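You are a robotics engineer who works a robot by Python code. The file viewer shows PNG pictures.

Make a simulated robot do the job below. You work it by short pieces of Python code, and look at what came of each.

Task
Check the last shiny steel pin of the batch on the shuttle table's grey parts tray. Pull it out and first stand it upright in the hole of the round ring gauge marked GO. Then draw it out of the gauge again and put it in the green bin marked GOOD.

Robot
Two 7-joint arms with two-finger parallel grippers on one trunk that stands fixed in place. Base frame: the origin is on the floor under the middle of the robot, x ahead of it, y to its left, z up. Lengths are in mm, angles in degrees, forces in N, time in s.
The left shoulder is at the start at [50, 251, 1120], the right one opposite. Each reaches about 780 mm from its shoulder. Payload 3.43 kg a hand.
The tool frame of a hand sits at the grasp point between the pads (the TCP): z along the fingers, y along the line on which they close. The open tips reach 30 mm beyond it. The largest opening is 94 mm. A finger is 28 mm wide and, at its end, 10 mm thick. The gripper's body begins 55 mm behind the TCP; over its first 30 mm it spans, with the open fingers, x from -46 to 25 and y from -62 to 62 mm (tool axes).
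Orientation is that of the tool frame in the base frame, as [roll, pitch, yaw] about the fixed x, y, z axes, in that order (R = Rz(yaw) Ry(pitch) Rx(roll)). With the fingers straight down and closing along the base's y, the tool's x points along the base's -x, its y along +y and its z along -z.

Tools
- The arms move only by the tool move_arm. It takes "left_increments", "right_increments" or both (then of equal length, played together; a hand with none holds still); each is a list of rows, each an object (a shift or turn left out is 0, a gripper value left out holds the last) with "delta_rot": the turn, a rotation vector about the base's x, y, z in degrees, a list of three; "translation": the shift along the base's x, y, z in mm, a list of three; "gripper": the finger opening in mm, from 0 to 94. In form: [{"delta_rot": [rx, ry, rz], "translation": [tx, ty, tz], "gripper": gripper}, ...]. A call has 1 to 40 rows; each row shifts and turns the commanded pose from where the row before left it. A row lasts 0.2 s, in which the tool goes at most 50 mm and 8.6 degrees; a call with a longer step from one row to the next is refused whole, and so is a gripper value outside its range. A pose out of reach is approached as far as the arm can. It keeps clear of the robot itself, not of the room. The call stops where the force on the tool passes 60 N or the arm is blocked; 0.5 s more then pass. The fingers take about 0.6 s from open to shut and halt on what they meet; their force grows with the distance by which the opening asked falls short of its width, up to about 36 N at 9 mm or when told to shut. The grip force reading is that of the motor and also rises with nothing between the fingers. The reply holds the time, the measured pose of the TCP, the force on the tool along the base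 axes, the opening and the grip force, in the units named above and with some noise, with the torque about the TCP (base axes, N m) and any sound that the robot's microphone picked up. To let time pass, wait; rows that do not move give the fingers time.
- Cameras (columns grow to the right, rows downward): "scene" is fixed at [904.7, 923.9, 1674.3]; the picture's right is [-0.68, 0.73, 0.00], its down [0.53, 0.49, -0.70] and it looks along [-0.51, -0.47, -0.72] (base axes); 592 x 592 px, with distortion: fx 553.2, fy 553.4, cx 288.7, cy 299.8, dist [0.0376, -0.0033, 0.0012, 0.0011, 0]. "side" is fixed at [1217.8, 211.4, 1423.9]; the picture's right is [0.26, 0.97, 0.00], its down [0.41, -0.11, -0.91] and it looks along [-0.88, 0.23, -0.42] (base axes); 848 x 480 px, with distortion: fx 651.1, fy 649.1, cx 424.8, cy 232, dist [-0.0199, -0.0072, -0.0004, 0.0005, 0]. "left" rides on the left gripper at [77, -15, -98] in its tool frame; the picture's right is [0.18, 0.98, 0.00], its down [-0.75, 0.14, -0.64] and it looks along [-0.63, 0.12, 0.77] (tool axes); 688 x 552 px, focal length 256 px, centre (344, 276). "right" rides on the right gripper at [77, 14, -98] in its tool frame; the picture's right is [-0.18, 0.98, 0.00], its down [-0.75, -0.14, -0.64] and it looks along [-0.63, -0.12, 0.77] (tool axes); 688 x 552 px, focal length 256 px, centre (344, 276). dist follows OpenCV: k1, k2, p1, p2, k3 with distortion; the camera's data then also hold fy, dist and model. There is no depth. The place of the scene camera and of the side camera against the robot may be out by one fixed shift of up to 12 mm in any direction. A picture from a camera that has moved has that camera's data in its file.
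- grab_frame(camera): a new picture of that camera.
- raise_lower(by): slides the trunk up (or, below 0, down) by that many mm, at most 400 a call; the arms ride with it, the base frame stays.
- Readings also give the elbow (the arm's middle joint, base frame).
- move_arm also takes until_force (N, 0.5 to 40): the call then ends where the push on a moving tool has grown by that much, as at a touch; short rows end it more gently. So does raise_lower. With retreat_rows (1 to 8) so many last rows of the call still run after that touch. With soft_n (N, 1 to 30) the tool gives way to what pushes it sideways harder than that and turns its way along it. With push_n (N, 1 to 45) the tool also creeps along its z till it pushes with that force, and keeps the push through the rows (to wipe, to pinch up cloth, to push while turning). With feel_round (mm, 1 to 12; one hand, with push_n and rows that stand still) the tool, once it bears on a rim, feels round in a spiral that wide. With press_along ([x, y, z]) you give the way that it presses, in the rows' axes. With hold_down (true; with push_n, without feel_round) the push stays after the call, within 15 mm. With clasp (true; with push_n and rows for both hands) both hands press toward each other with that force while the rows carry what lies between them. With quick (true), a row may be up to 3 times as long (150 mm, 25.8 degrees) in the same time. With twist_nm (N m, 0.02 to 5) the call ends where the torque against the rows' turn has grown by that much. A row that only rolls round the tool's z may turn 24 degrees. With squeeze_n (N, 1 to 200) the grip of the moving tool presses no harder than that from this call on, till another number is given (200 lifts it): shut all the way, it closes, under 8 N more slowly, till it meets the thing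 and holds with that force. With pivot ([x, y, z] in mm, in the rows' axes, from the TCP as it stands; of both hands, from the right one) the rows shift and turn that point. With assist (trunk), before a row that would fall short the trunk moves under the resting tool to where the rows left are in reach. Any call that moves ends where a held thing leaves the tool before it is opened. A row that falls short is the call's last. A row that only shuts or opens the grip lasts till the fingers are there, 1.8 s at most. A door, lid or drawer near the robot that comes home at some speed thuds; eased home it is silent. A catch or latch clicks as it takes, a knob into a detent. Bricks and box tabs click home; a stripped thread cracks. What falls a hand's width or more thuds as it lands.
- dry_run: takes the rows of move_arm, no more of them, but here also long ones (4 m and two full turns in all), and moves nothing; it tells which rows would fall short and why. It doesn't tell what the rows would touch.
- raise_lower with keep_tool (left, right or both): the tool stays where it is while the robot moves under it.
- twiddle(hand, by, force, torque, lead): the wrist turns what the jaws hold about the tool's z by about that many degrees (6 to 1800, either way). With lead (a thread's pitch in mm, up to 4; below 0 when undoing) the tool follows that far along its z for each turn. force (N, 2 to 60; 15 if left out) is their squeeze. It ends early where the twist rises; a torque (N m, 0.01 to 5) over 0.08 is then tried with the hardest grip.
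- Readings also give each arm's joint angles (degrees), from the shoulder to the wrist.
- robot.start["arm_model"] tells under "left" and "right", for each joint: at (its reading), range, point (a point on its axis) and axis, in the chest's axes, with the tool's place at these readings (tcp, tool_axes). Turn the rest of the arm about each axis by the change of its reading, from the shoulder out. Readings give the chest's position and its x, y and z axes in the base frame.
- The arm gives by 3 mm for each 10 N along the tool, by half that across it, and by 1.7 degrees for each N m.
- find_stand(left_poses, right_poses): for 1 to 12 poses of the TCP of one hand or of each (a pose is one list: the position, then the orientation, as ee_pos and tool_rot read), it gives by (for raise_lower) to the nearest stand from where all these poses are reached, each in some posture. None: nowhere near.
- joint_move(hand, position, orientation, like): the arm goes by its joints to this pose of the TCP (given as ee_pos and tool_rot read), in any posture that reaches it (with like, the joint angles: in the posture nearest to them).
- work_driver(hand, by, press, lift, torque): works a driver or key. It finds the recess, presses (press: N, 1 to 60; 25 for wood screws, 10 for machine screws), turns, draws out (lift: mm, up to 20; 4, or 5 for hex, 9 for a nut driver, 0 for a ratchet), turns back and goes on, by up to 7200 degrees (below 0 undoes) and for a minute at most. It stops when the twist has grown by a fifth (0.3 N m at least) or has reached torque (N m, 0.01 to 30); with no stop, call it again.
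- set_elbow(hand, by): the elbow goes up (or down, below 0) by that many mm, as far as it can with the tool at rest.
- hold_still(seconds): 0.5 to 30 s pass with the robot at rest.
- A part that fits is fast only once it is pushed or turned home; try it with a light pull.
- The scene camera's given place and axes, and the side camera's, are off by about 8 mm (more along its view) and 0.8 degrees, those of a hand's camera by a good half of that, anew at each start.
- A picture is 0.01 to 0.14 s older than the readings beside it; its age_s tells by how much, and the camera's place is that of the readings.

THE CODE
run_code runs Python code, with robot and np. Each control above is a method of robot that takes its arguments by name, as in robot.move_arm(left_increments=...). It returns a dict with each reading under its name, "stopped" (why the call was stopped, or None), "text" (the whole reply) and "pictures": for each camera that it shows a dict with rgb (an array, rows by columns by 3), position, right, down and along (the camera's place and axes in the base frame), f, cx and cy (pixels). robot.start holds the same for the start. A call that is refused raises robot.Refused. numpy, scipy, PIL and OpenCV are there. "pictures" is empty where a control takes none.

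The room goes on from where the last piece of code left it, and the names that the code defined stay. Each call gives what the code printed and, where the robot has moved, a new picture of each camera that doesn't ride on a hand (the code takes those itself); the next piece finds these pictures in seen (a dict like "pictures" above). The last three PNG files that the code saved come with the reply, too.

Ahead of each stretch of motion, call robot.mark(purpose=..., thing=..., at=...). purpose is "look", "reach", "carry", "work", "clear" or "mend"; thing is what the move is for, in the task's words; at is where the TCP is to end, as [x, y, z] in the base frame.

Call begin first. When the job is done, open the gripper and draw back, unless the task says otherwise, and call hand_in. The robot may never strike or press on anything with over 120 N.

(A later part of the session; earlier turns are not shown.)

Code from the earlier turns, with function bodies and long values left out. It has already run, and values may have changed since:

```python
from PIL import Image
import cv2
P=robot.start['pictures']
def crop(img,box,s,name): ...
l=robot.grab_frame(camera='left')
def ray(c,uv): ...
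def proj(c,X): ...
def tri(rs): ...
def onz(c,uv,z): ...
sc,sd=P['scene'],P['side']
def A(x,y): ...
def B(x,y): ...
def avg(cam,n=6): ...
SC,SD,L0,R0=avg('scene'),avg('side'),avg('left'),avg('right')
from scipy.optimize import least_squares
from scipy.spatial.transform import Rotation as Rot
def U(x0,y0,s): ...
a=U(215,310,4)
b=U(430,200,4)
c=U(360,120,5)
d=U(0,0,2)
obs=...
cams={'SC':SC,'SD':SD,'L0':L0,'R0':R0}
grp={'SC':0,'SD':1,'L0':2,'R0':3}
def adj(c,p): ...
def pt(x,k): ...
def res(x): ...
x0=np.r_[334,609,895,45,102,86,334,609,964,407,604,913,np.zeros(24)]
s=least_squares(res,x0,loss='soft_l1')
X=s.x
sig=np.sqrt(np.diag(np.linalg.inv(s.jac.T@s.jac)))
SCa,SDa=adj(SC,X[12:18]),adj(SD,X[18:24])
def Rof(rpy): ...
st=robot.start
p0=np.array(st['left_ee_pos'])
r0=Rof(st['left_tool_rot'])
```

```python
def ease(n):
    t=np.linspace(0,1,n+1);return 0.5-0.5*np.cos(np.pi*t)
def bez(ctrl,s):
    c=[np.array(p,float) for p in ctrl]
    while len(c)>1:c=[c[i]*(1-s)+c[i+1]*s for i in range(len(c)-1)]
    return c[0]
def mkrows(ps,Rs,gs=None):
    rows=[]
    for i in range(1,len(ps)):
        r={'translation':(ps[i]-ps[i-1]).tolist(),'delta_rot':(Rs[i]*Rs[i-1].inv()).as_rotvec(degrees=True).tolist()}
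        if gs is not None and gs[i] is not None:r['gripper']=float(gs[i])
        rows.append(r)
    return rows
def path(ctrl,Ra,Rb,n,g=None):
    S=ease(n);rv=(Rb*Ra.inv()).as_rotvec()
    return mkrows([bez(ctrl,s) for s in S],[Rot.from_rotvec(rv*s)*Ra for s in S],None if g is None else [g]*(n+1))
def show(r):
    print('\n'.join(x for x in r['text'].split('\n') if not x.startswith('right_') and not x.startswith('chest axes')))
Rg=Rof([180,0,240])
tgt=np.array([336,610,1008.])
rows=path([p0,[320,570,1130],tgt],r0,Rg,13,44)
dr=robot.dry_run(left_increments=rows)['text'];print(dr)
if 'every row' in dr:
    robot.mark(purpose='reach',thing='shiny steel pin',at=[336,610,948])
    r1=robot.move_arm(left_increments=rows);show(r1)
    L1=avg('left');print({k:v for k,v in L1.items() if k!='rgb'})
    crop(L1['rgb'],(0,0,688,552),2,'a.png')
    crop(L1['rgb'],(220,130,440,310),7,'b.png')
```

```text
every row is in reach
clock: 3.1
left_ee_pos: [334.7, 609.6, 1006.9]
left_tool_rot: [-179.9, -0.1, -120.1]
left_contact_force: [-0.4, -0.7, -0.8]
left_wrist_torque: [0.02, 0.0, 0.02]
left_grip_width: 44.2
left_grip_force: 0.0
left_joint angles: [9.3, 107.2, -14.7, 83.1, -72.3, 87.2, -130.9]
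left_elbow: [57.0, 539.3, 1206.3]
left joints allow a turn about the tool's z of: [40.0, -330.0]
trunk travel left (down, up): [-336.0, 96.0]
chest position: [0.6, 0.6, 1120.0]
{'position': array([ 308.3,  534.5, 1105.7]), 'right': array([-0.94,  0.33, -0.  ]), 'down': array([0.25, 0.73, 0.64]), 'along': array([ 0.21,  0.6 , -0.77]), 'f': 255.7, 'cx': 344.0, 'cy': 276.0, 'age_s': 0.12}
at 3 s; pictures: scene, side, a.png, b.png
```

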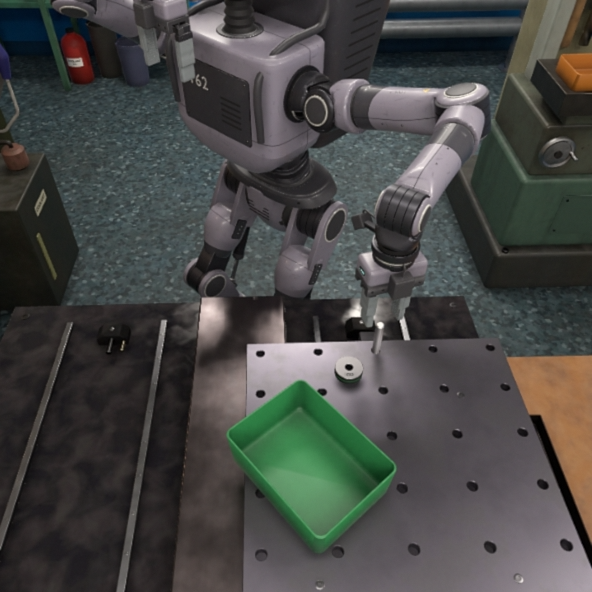

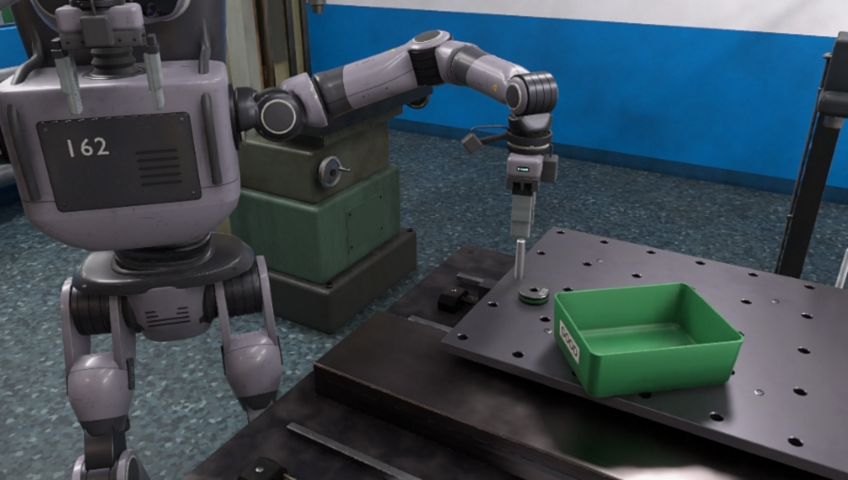

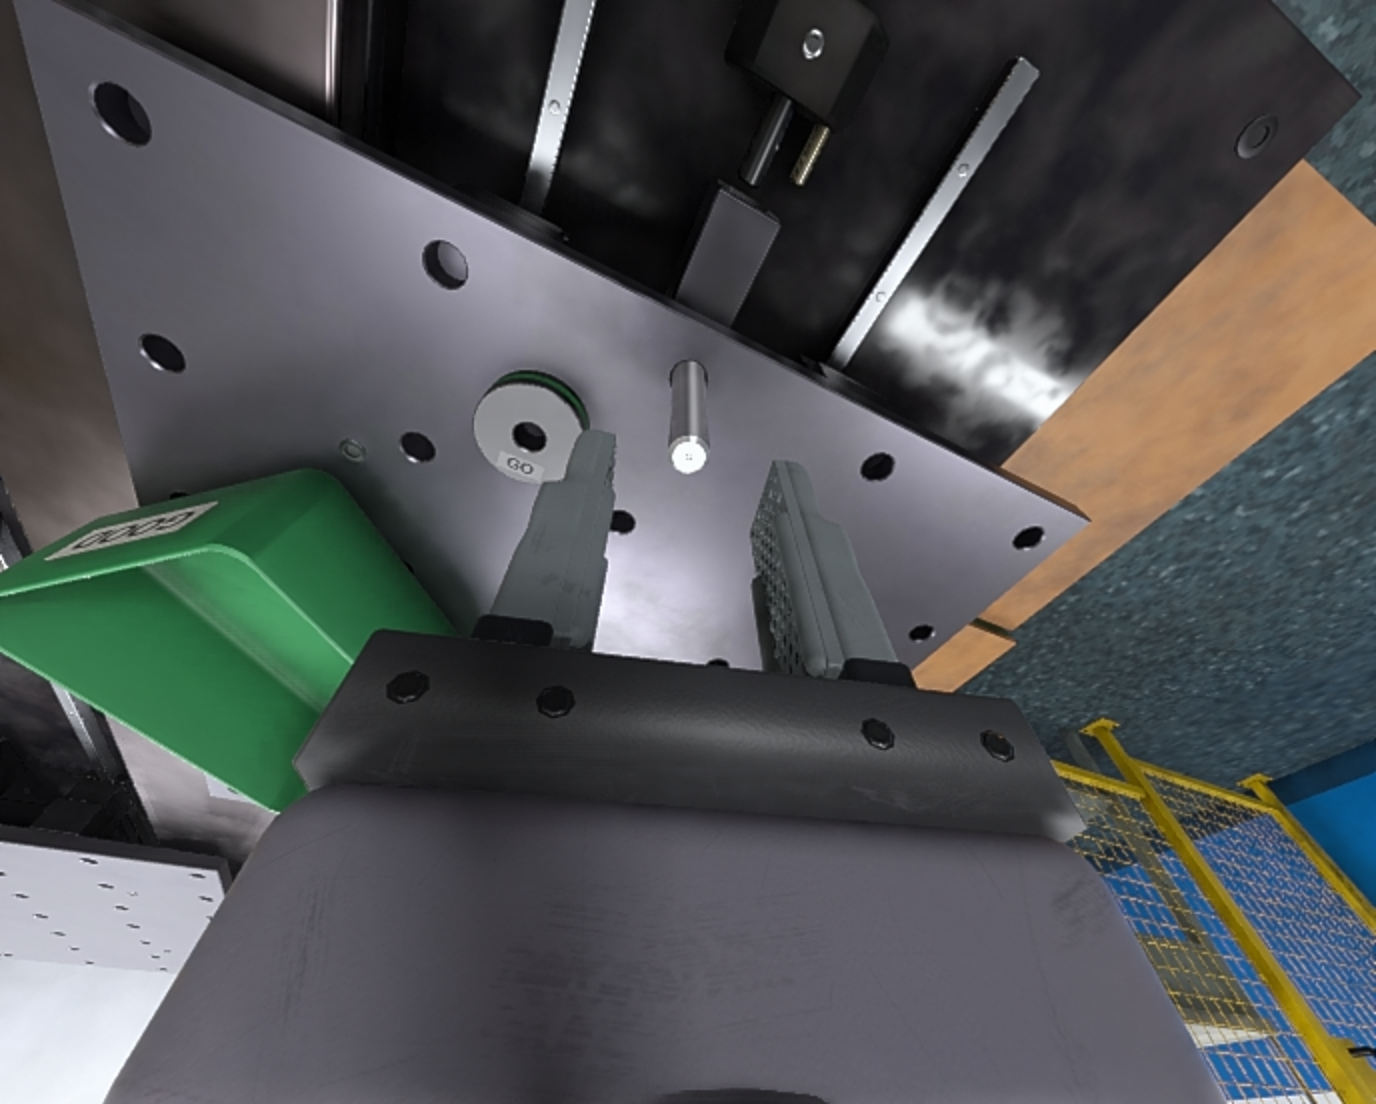

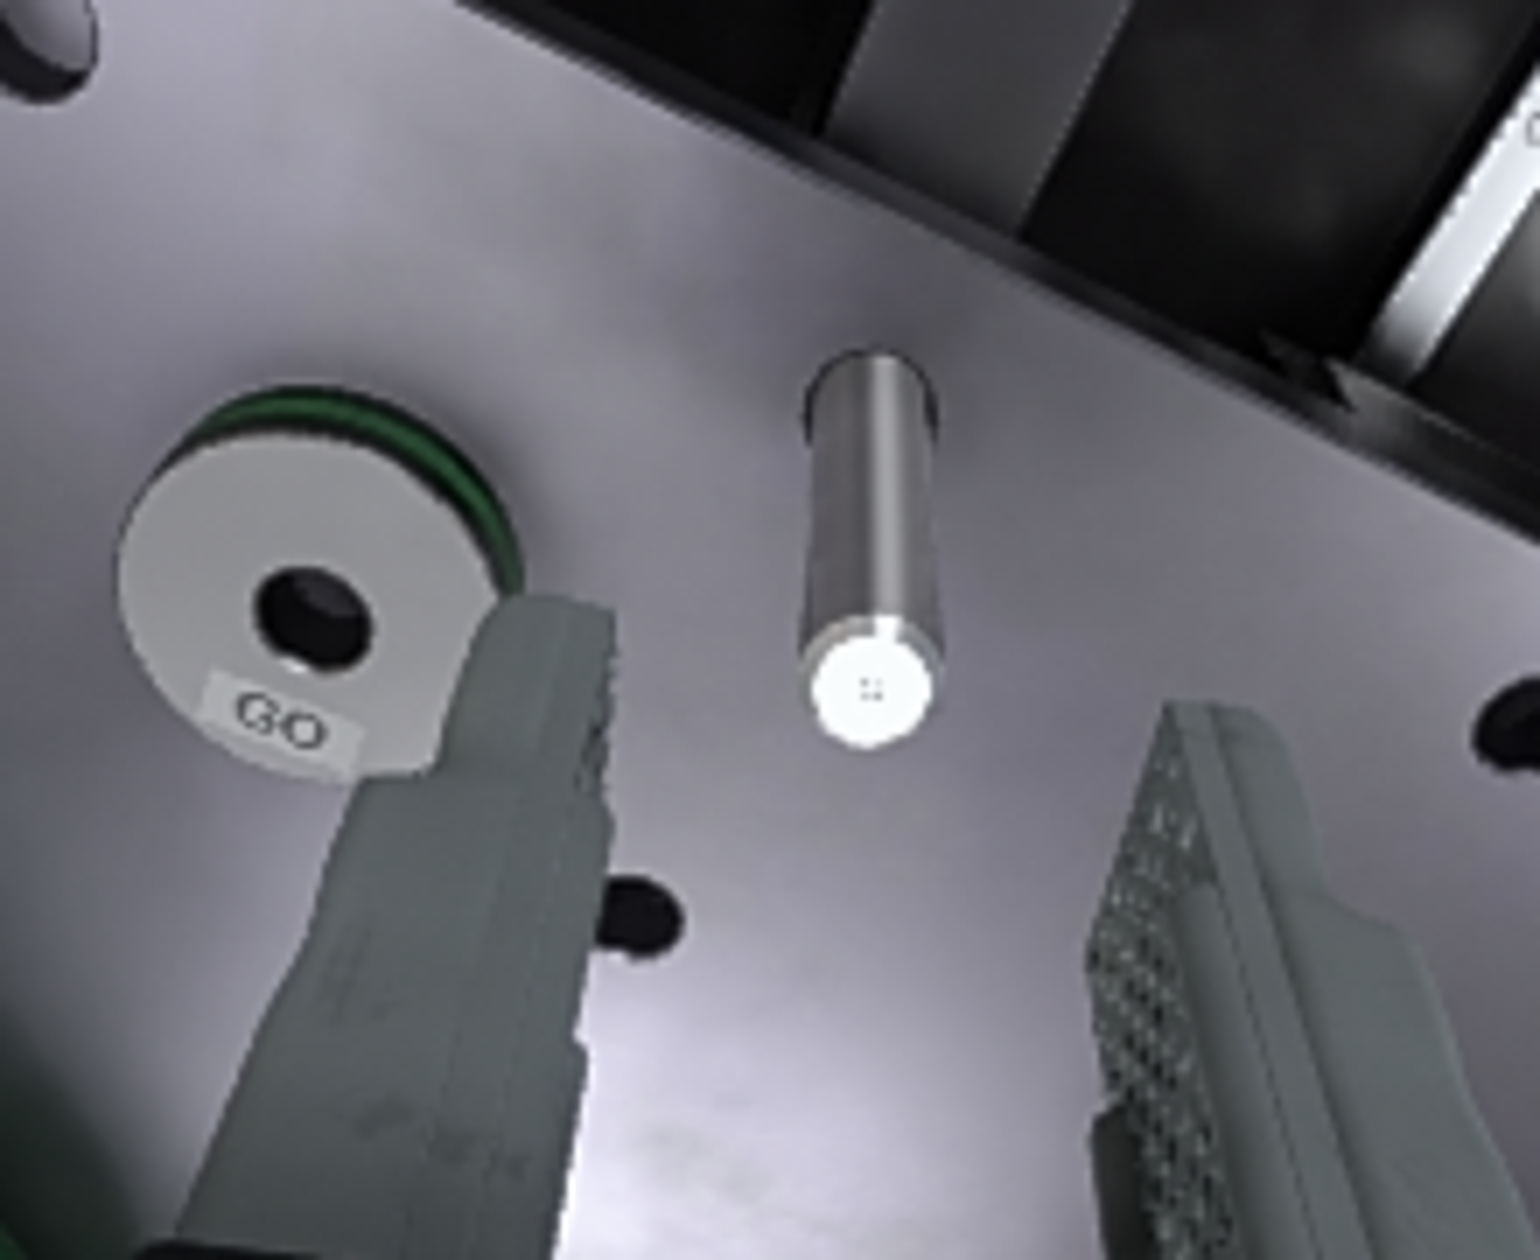

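```python
e=U(220,130,7)
obs['L1']={(-2,0):d(122,114),(-1,0):d(446,265),(0,0):e(871,414),(1,0):d(877.5,467),(2,0):d(1029,538.5),(-2,1):d(162,354),(-1,1):d(417,448),(2,1):d(922,634),'top':e(871,689),'g':e(313,620)}
cams['L1']=L1;grp['L1']=2
def toolpt(r,v):return np.array(r['left_ee_pos'])+Rof(r['left_tool_rot']).apply(v)
# finger tip corners: (camera, reading, sx, sy, opening, uv)
fing=[('L1',r1,1,-1,44.2,e(612,610)),('L1',r1,1,1,44.2,e(1166,703)),('L1',r1,-1,1,44.2,e(1087,955)),
      ('L0',st,1,-1,94,d(526,419)),('L0',st,1,1,94,c(335,582)),('L0',st,-1,1,94,c(260,762))]
def res2(x,wf=1):
    r=list(res(x[:36]))
    for n,rd,sx,sy,g,uv in fing:
        cc=adj(cams[n],x[24:30])
        r+=list(wf*(proj(cc,toolpt(rd,[sx*x[36],sy*(g/2+x[37]),x[38]]))[0]-uv)/0.7)
    r+=[(x[36]-13.5)/1,x[37]/1,(x[38]-30)/0.7]
    return np.array(r)
for wf in (0,1):
    s=least_squares(res2,np.r_[X[:36],13.5,0,30],loss='soft_l1',args=(wf,));X=s.x
    sig=np.sqrt(np.diag(np.linalg.inv(s.jac.T@s.jac)))
    print(X[:12],sig[:12]);print(X[12:36].reshape(4,6),X[36:]);print(np.sqrt(np.mean(s.fun**2)),np.abs(s.fun).max(),s.fun[-15:])
def rect(cam,cen,half=30,s=12):
    g=(np.arange(2*half*s)+.5)/s-half
    xx,yy=np.meshgrid(g,-g)
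    Pn=np.stack([xx+cen[0],yy+cen[1],np.full_like(xx,cen[2])],-1).reshape(-1,3)
    uv=proj(cam,Pn).reshape(len(g),len(g),2).astype(np.float32)
    return np.clip(cv2.remap(np.asarray(cam['rgb'],np.float32),uv[...,0],uv[...,1],cv2.INTER_CUBIC),0,255).astype(np.uint8)
L1a=adj(L1,X[24:30])
ims=[]
for cen,rr in ((X[9:12],(7,24)),(X[:3],(8,)),(X[6:9],(5.5,))):
    im=rect(L1a,cen,28,10).copy()
    for q in rr:cv2.circle(im,(280,280),int(q*10),(255,0,0),1)
    ims.append(im)
Image.fromarray(np.hstack(ims)).save('a.png')
SD1,SC1=avg('side'),avg('scene')
crop(SD1['rgb'],(470,180,590,320),8,'b.png');crop(SC1['rgb'],(325,270,445,390),8,'c.png')
for cam,g in((SD1,1),(SC1,0)):
    ca=adj(cam,X[12+6*g:18+6*g]);o=np.array((470,180) if g else (325,270))
    print([( (proj(ca,toolpt(r1,[sx*13.5,sy,30]))[0]+.5-o)*8).round().tolist() for sy in (-32,-22,22,32) for sx in (1,-1)])
```

```text
[335.76 609.09 887.11  45.11 102.84  85.34 335.99 609.83 954.88 407.97
 604.34 903.06] [0.68 1.05 3.33 0.18 0.27 0.23 0.74 1.07 3.31 0.87 1.26 3.33]
[[-2.2   4.97 15.78 -0.06  0.19 -0.19]
 [ 4.96 10.32 -0.48 -0.04 -0.18  0.01]
 [-0.98 -1.29 -4.07  0.33  0.05  0.33]
 [-2.39  4.08  0.99 -0.13  0.1   0.08]] [13.5  0.  30. ]
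0.5826345111337048 2.315288695840536 [0. 0. 0. 0. 0. 0. 0. 0. 0. 0. 0. 0. 0. 0. 0.]
[334.46 609.87 888.62  45.29 102.46  85.03 334.61 610.61 956.21 406.38
 605.38 904.51] [0.31 0.78 1.58 0.13 0.21 0.18 0.35 0.81 1.54 0.47 0.92 1.59]
[[ 1.61  4.25 18.33 -0.06  0.08 -0.32]
 [ 8.87  8.85  3.83 -0.04 -0.34 -0.06]
 [ 0.47 -0.31 -4.14  0.36  0.13  0.16]
 [-0.33  4.59  1.34 -0.09  0.23 -0.05]] [13.4   0.93 30.01]
0.6336645944596908 2.5335625289285417 [ 0.24 -0.16  0.39  0.2  -0.64  0.33  0.67 -0.4   0.95  1.16 -0.18 -0.9
 -0.1   0.93  0.01]
[[325.0, 447.0], [462.0, 462.0], [332.0, 426.0], [468.0, 442.0], [365.0, 340.0], [496.0, 354.0], [372.0, 321.0], [502.0, 335.0]]
[[284.0, 360.0], [333.0, 453.0], [328.0, 350.0], [379.0, 443.0], [522.0, 306.0], [576.0, 398.0], [566.0, 297.0], [620.0, 388.0]]
at 3 s; pictures: a.png, b.png, c.png
```

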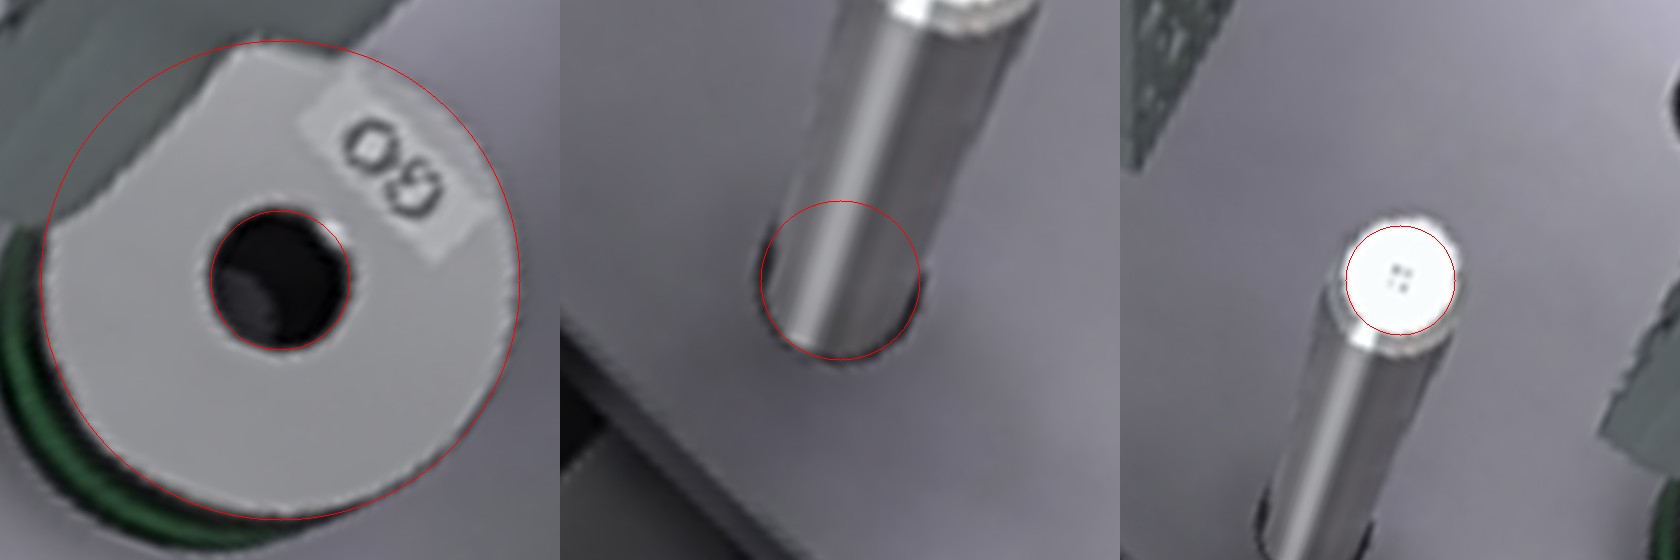

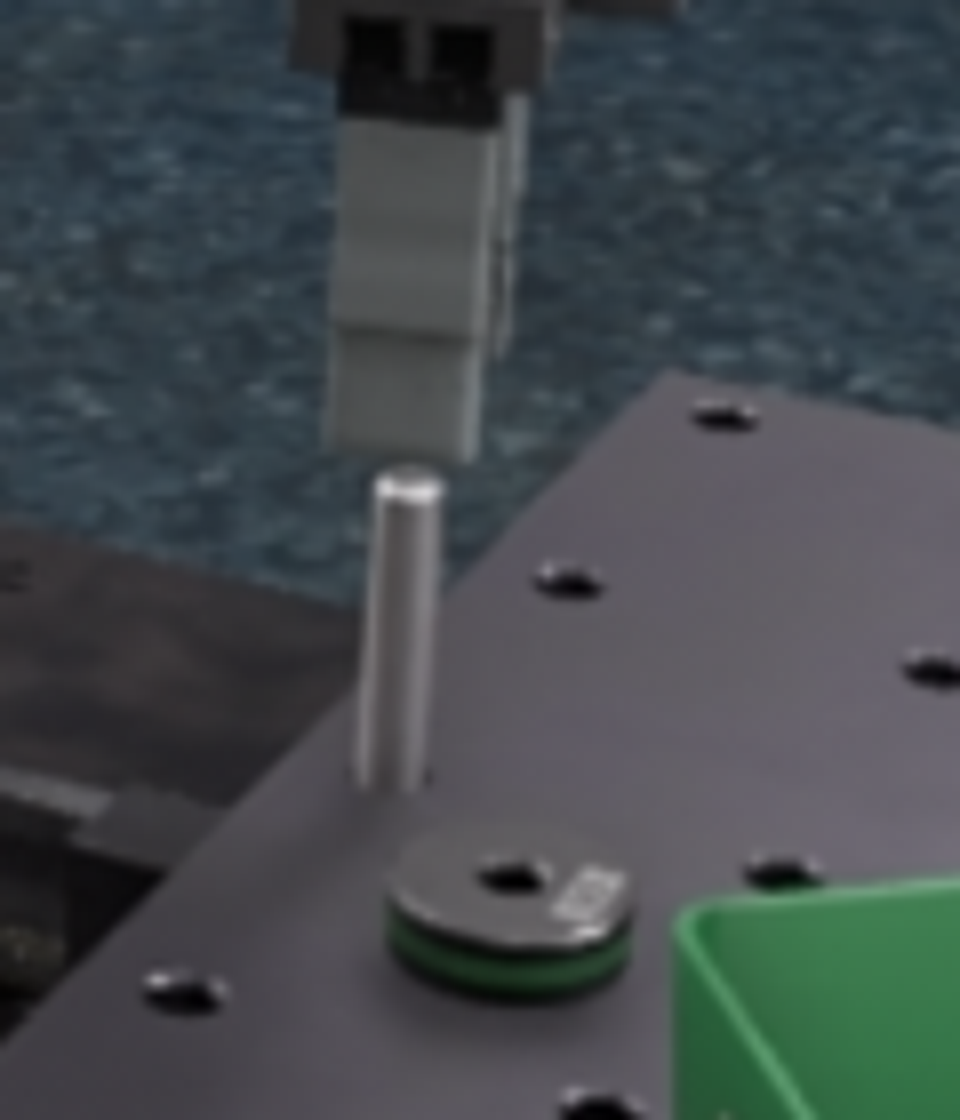

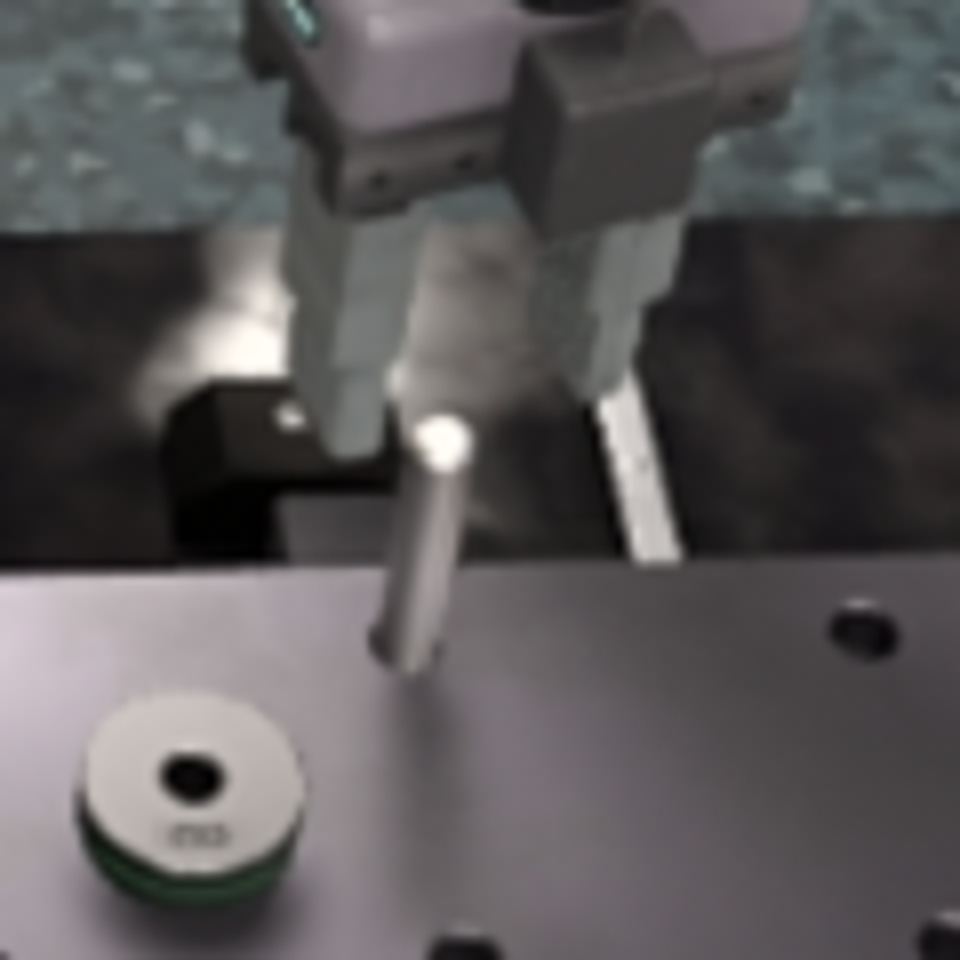

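```python
def line(dv,n,g=None):
    I=Rot.identity();return path([np.zeros(3),np.array(dv,float)],I,I,n,g)
robot.mark(purpose='reach',thing='shiny steel pin',at=[334.6,610,944])
r2=robot.move_arm(left_increments=line([-0.2,0.3,-63],5,28));show(r2)
if np.linalg.norm(np.array(r2['left_ee_pos'][:2])-[334.6,610])<1.3 and not r2['stopped']:
    r3=robot.move_arm(left_increments=[{'gripper':0}],squeeze_n=30);show(r3)
L2=avg('left')
crop(L2['rgb'],(220,150,460,350),6,'a.png')
SD2=avg('side');crop(SD2['rgb'],(470,180,590,320),8,'b.png')
```

```text
clock: 4.6
left_ee_pos: [334.7, 609.4, 945.1]
left_tool_rot: [-179.7, 0.3, -120.0]
left_contact_force: [0.4, -1.1, -0.3]
left_wrist_torque: [0.0, 0.03, -0.02]
left_grip_width: 28.2
left_grip_force: 0.0
left_joint angles: [9.5, 103.9, -22.8, 85.6, -75.1, 78.0, -129.8]
left_elbow: [59.7, 540.7, 1186.1]
left joints allow a turn about the tool's z of: [40.0, -340.0]
trunk travel left (down, up): [-336.0, 96.0]
chest position: [0.7, 0.6, 1120.4]
clock: 5.5
left_ee_pos: [334.7, 609.4, 945.2]
left_tool_rot: [-179.7, 0.3, -120.0]
left_contact_force: [-0.4, 0.0, -0.5]
left_mean force: [-0.07, 0.09, 0.17]
left_wrist_torque: [0.01, 0.02, -0.01]
left_grip_width: 13.2
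left_grip_force: 30.6
left_joint angles: [9.5, 103.9, -22.8, 85.6, -75.1, 78.1, -129.8]
left_elbow: [59.7, 540.7, 1186.1]
left joints allow a turn about the tool's z of: [40.0, -340.0]
trunk travel left (down, up): [-336.0, 96.0]
chest position: [0.7, 0.6, 1120.4]
at 6 s; pictures: scene, side, a.png, b.png
```

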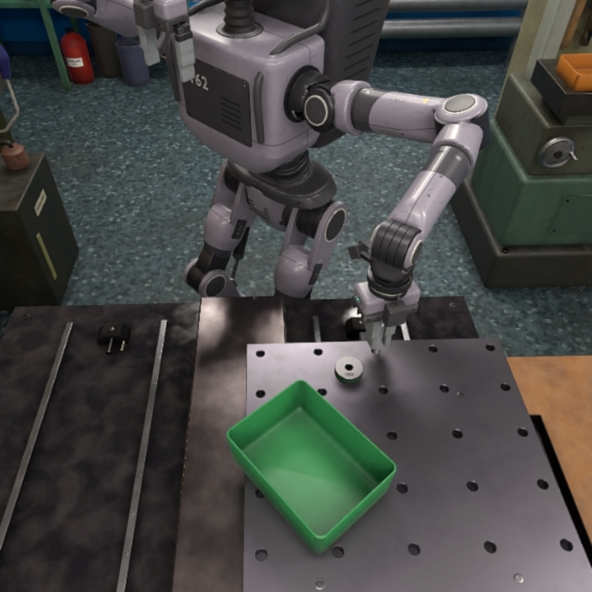

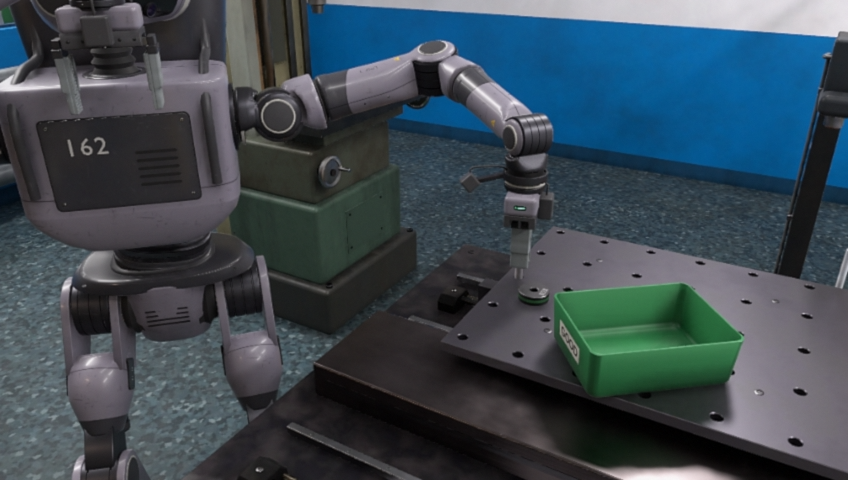

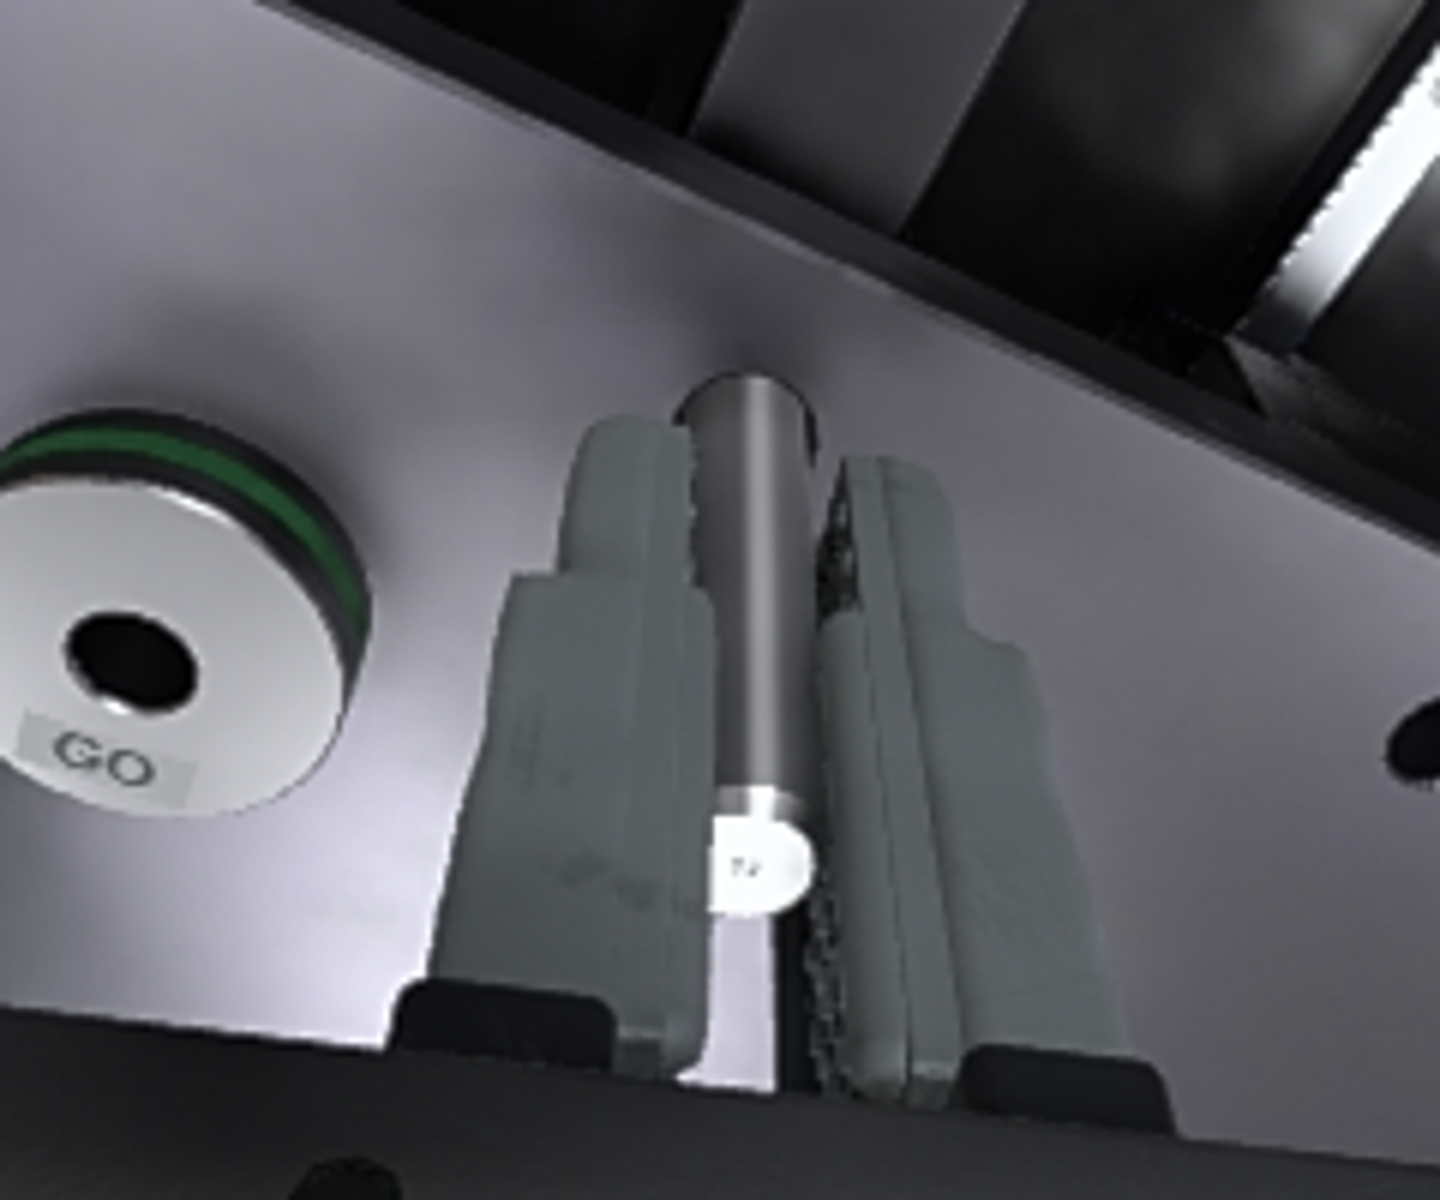

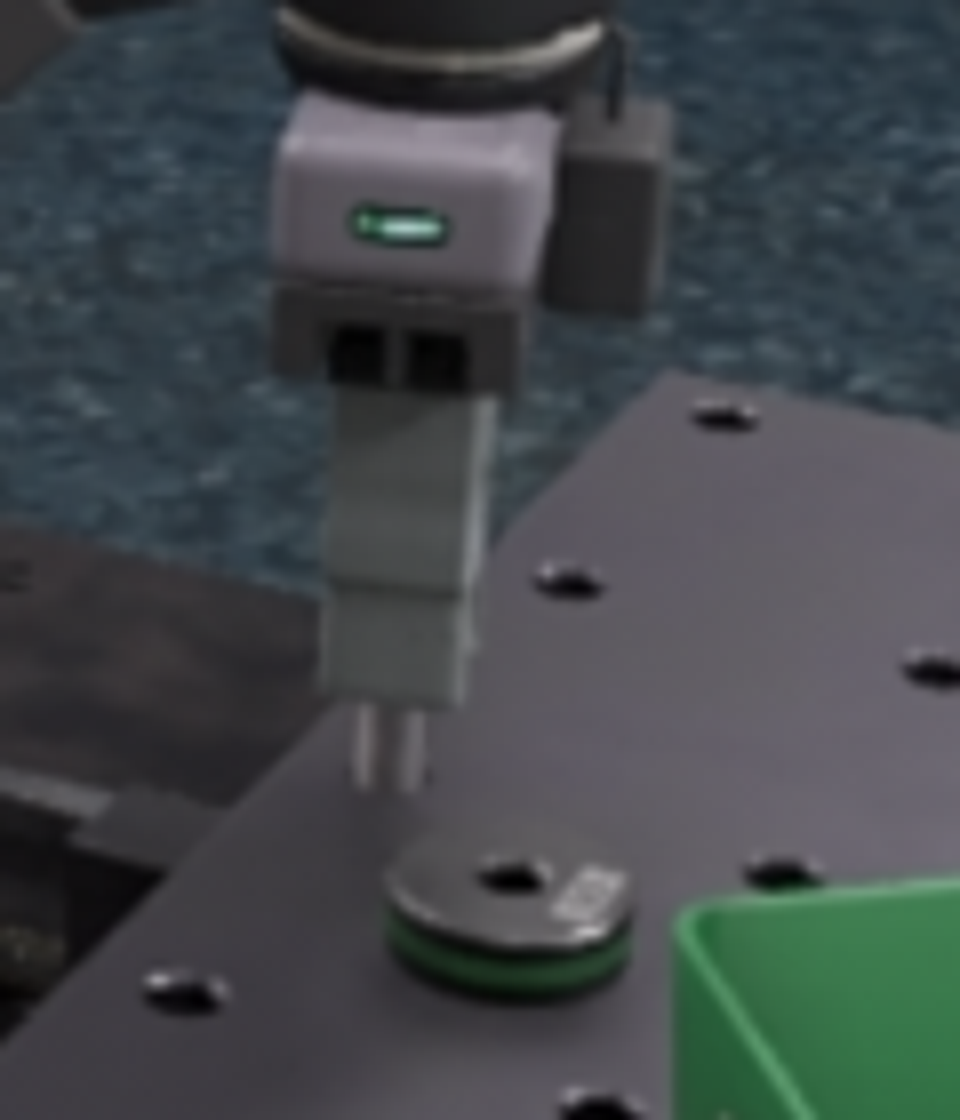

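```python
f2=U(220,150,6)
L2a=adj(L2,X[24:30])
ims=[]
for cen,rr in ((X[9:12],(7.2,24)),(X[:3],(8.2,)),(pt(X,(-1,0)),(8.2,)),(pt(X,(1,0)),(8.2,)),(pt(X,(-1,1)),(8.2,)),(pt(X,(2,0)),(8.2,))):
    im=rect(L2a,cen,28,10).copy()
    for q in rr:cv2.circle(im,(280,280),int(q*10),(255,0,0),1)
    ims.append(im)
Image.fromarray(np.vstack([np.hstack(ims[:3]),np.hstack(ims[3:])])).save('a.png')
ims=[]
for dz in (8,10,12):
    im=rect(L1a,pt(X,(-1,0))-[0,0,dz],20,12).copy();cv2.circle(im,(240,240),int(7.4*12),(255,0,0),1);ims.append(im)
Image.fromarray(np.hstack(ims)).save('b.png')
```

```text
at 6 s; pictures: a.png, b.png
```

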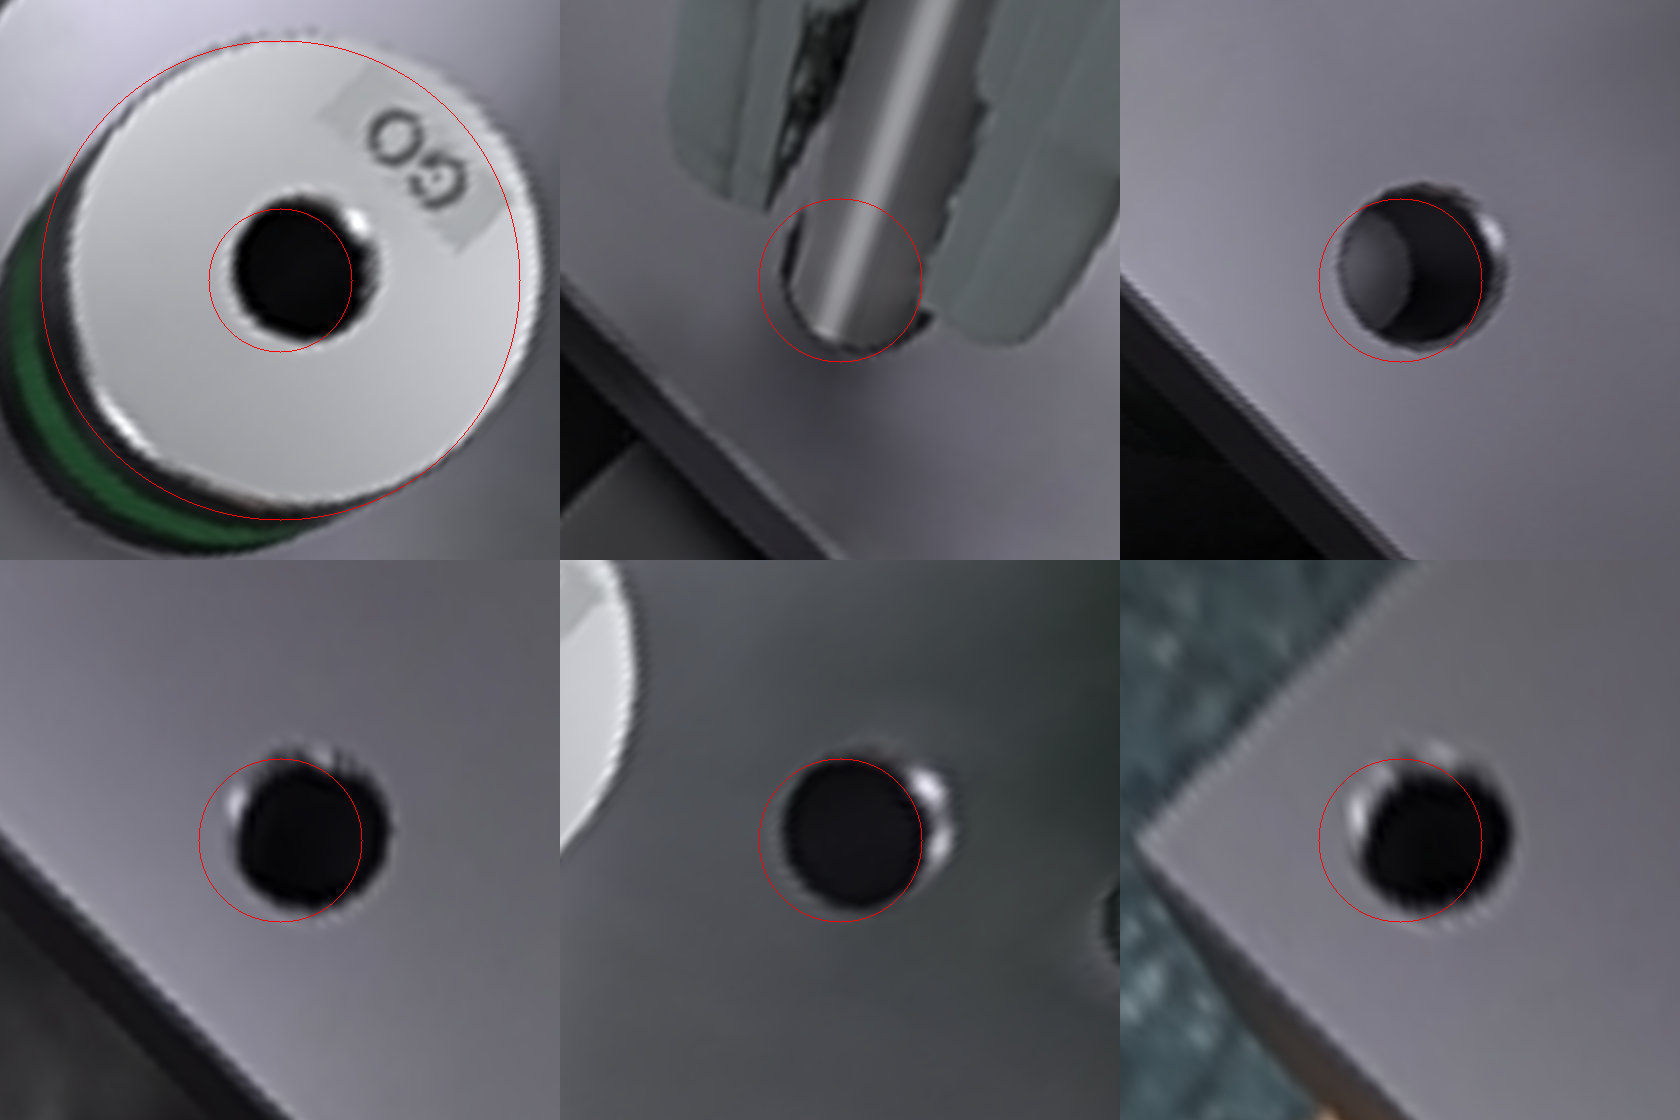

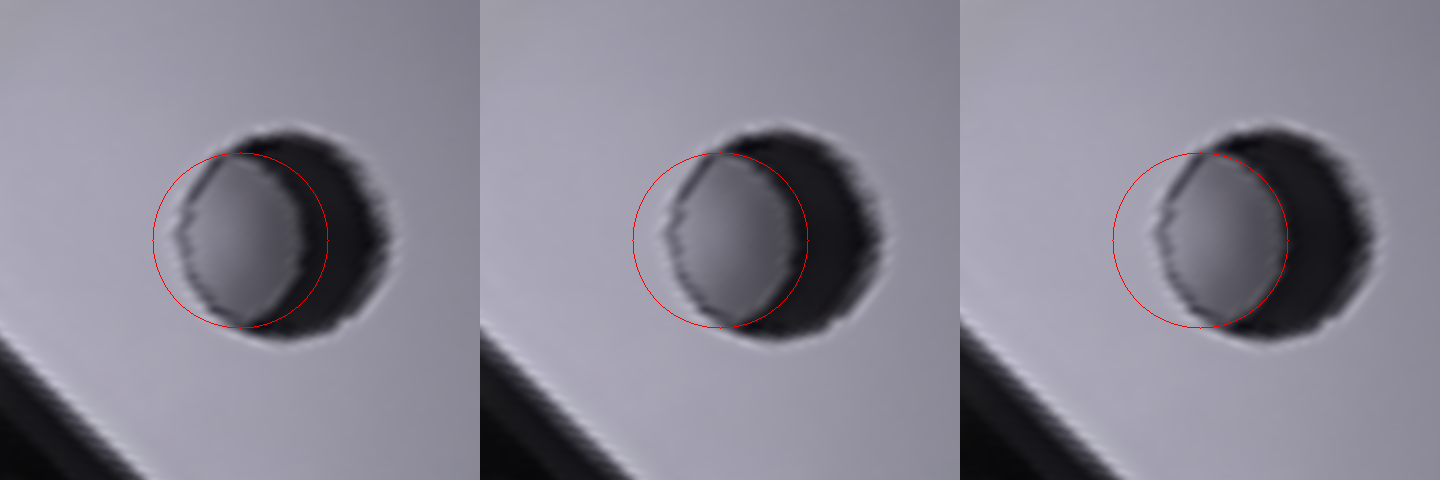

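```python
def shift(A_,B_,box):
    x0,y0,x1,y1=box
    g=lambda c:np.asarray(c['rgb'],np.float32).mean(2)[y0:y1,x0:x1].copy()
    W=np.eye(2,3,dtype=np.float32)
    cc,W=cv2.findTransformECC(g(A_),g(B_),W,cv2.MOTION_TRANSLATION);return W[:,2],cc
SC2=avg('scene')
print('tray shift px',shift(SC,SC2,(380,420,560,570)),shift(SD,SD2,(575,235,760,275)))
def fromrect(cam,cen,px,py,half=28,s=10): return proj(cam,np.array(cen)+[px/s-half,half-py/s,0])[0]
o2={'g':fromrect(L2a,X[9:12],305,267),(0,0):fromrect(L2a,X[:3],303,272),(-1,0):fromrect(L2a,pt(X,(-1,0)),303,266),(1,0):fromrect(L2a,pt(X,(1,0)),308,271),(-1,1):fromrect(L2a,pt(X,(-1,1)),305,268),(2,0):fromrect(L2a,pt(X,(2,0)),311,272)}
def pnp(cam,o,p0=None):
    f=lambda p:((proj(adj(cam,p),np.array([pt(X,k) for k in o]))-np.array(list(o.values())))/0.25).ravel()
    s=least_squares(f,np.zeros(6));c2=adj(cam,s.x)
    R=np.array([cam['right'],cam['down'],cam['along']]).T
    print('dpos',c2['position']-cam['position'],'drot',R@s.x[3:],'rms',np.sqrt(np.mean(s.fun**2)),'sig',np.sqrt(np.diag(np.linalg.inv(s.jac.T@s.jac))))
    return c2
L2p=pnp(L2a,o2);L1p=pnp(L1a,obs['L1'])
for rd,cm in((st,L0),(r1,L1),(r3,L2)):
    Ri=Rof(rd['left_tool_rot']).inv();print(Ri.apply(cm['position']-np.array(rd['left_ee_pos'])),Ri.apply(cm['along'])*100)
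print('pin top now',onz(L2p,f2(746,868),X[8]),X[6:9])
```

```text
tray shift px (array([ 0.02, -0.01], dtype=float32), 0.9765971111718839) (array([ 0.06, -0.01], dtype=float32), 0.999769467105017)
dpos [-1.91 -0.74  0.99] drot [-0.24  0.24  0.03] rms 0.6989182725844272 sig [0.34 0.76 0.15 0.23 0.08 0.06]
dpos [0.58 0.58 0.39] drot [-0.14  0.16 -0.01] rms 0.9189927557510458 sig [0.27 0.39 0.16 0.1  0.05 0.04]
[ 79.02 -15.5  -99.19] [-63.19  11.79  76.6 ]
[ 78.39 -15.   -98.64] [-62.94  11.81  76.8 ]
[ 76.52 -16.1  -96.32] [-63.35  11.74  76.47]
pin top now [334.87 611.82 956.21] [334.61 610.61 956.21]
at 6 s; pictures: none, as the robot has not moved
```

```python
for rd,cm in((r1,L1p),(r3,L2p)):
    Ri=Rof(rd['left_tool_rot']).inv();print(Ri.apply(cm['position']-np.array(rd['left_ee_pos'])),Ri.apply(cm['along'])*100)
off=X[9:11]-X[:2];print(off)
robot.mark(purpose='work',thing='shiny steel pin',at=[334.7,609.4,965])
r4=robot.move_arm(left_increments=[{'translation':[0,0,5]}]*4,until_force=15);show(r4)
if not r4['stopped']:
    robot.mark(purpose='carry',thing='shiny steel pin to the ring gauge marked GO',at=[406.6,604.9,958])
    I=Rot.identity()
    r5=robot.move_arm(left_increments=path([[0,0,0],[3,0,28],[off[0],off[1],36],[off[0],off[1],14]],I,I,7));show(r5)
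    L3=avg('left');crop(L3['rgb'],(260,150,430,310),8,'a.png')
    SD3=avg('side');crop(SD3['rgb'],(490,240,580,320),11,'b.png')
    SC3=avg('scene');crop(SC3['rgb'],(305,315,395,395),11,'c.png')
```

```text
[  80.52  -15.28 -102.01] [-62.16  12.02  77.4 ]
[  81.05  -14.89 -100.29] [-62.4   12.03  77.21]
[71.92 -4.49]
clock: 6.7
left_ee_pos: [334.6, 610.6, 964.5]
left_tool_rot: [-179.7, 0.3, -120.0]
left_contact_force: [0.7, 0.4, -1.2]
left_wrist_torque: [-0.02, 0.01, -0.02]
left_grip_width: 13.2
left_grip_force: 30.1
left_joint angles: [10.1, 105.3, -21.2, 85.3, -74.0, 80.4, -130.1]
left_elbow: [56.1, 541.0, 1192.1]
left joints allow a turn about the tool's z of: [40.0, -340.0]
trunk travel left (down, up): [-336.0, 96.0]
chest position: [0.7, 0.7, 1120.3]
clock: 8.4
left_ee_pos: [407.3, 604.7, 979.0]
left_tool_rot: [-179.8, 0.2, -120.0]
left_contact_force: [0.1, 0.2, -1.6]
left_wrist_torque: [0.03, -0.03, -0.01]
left_grip_width: 13.2
left_grip_force: 29.5
left_joint angles: [-32.7, 113.7, 14.7, 69.4, -63.9, 78.9, -133.3]
left_elbow: [132.0, 520.8, 1214.7]
left joints allow a turn about the tool's z of: [40.0, -330.0]
trunk travel left (down, up): [-336.0, 96.0]
chest position: [0.7, 0.7, 1120.3]
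at 8 s; pictures: scene, side, a.png, b.png, c.png
```

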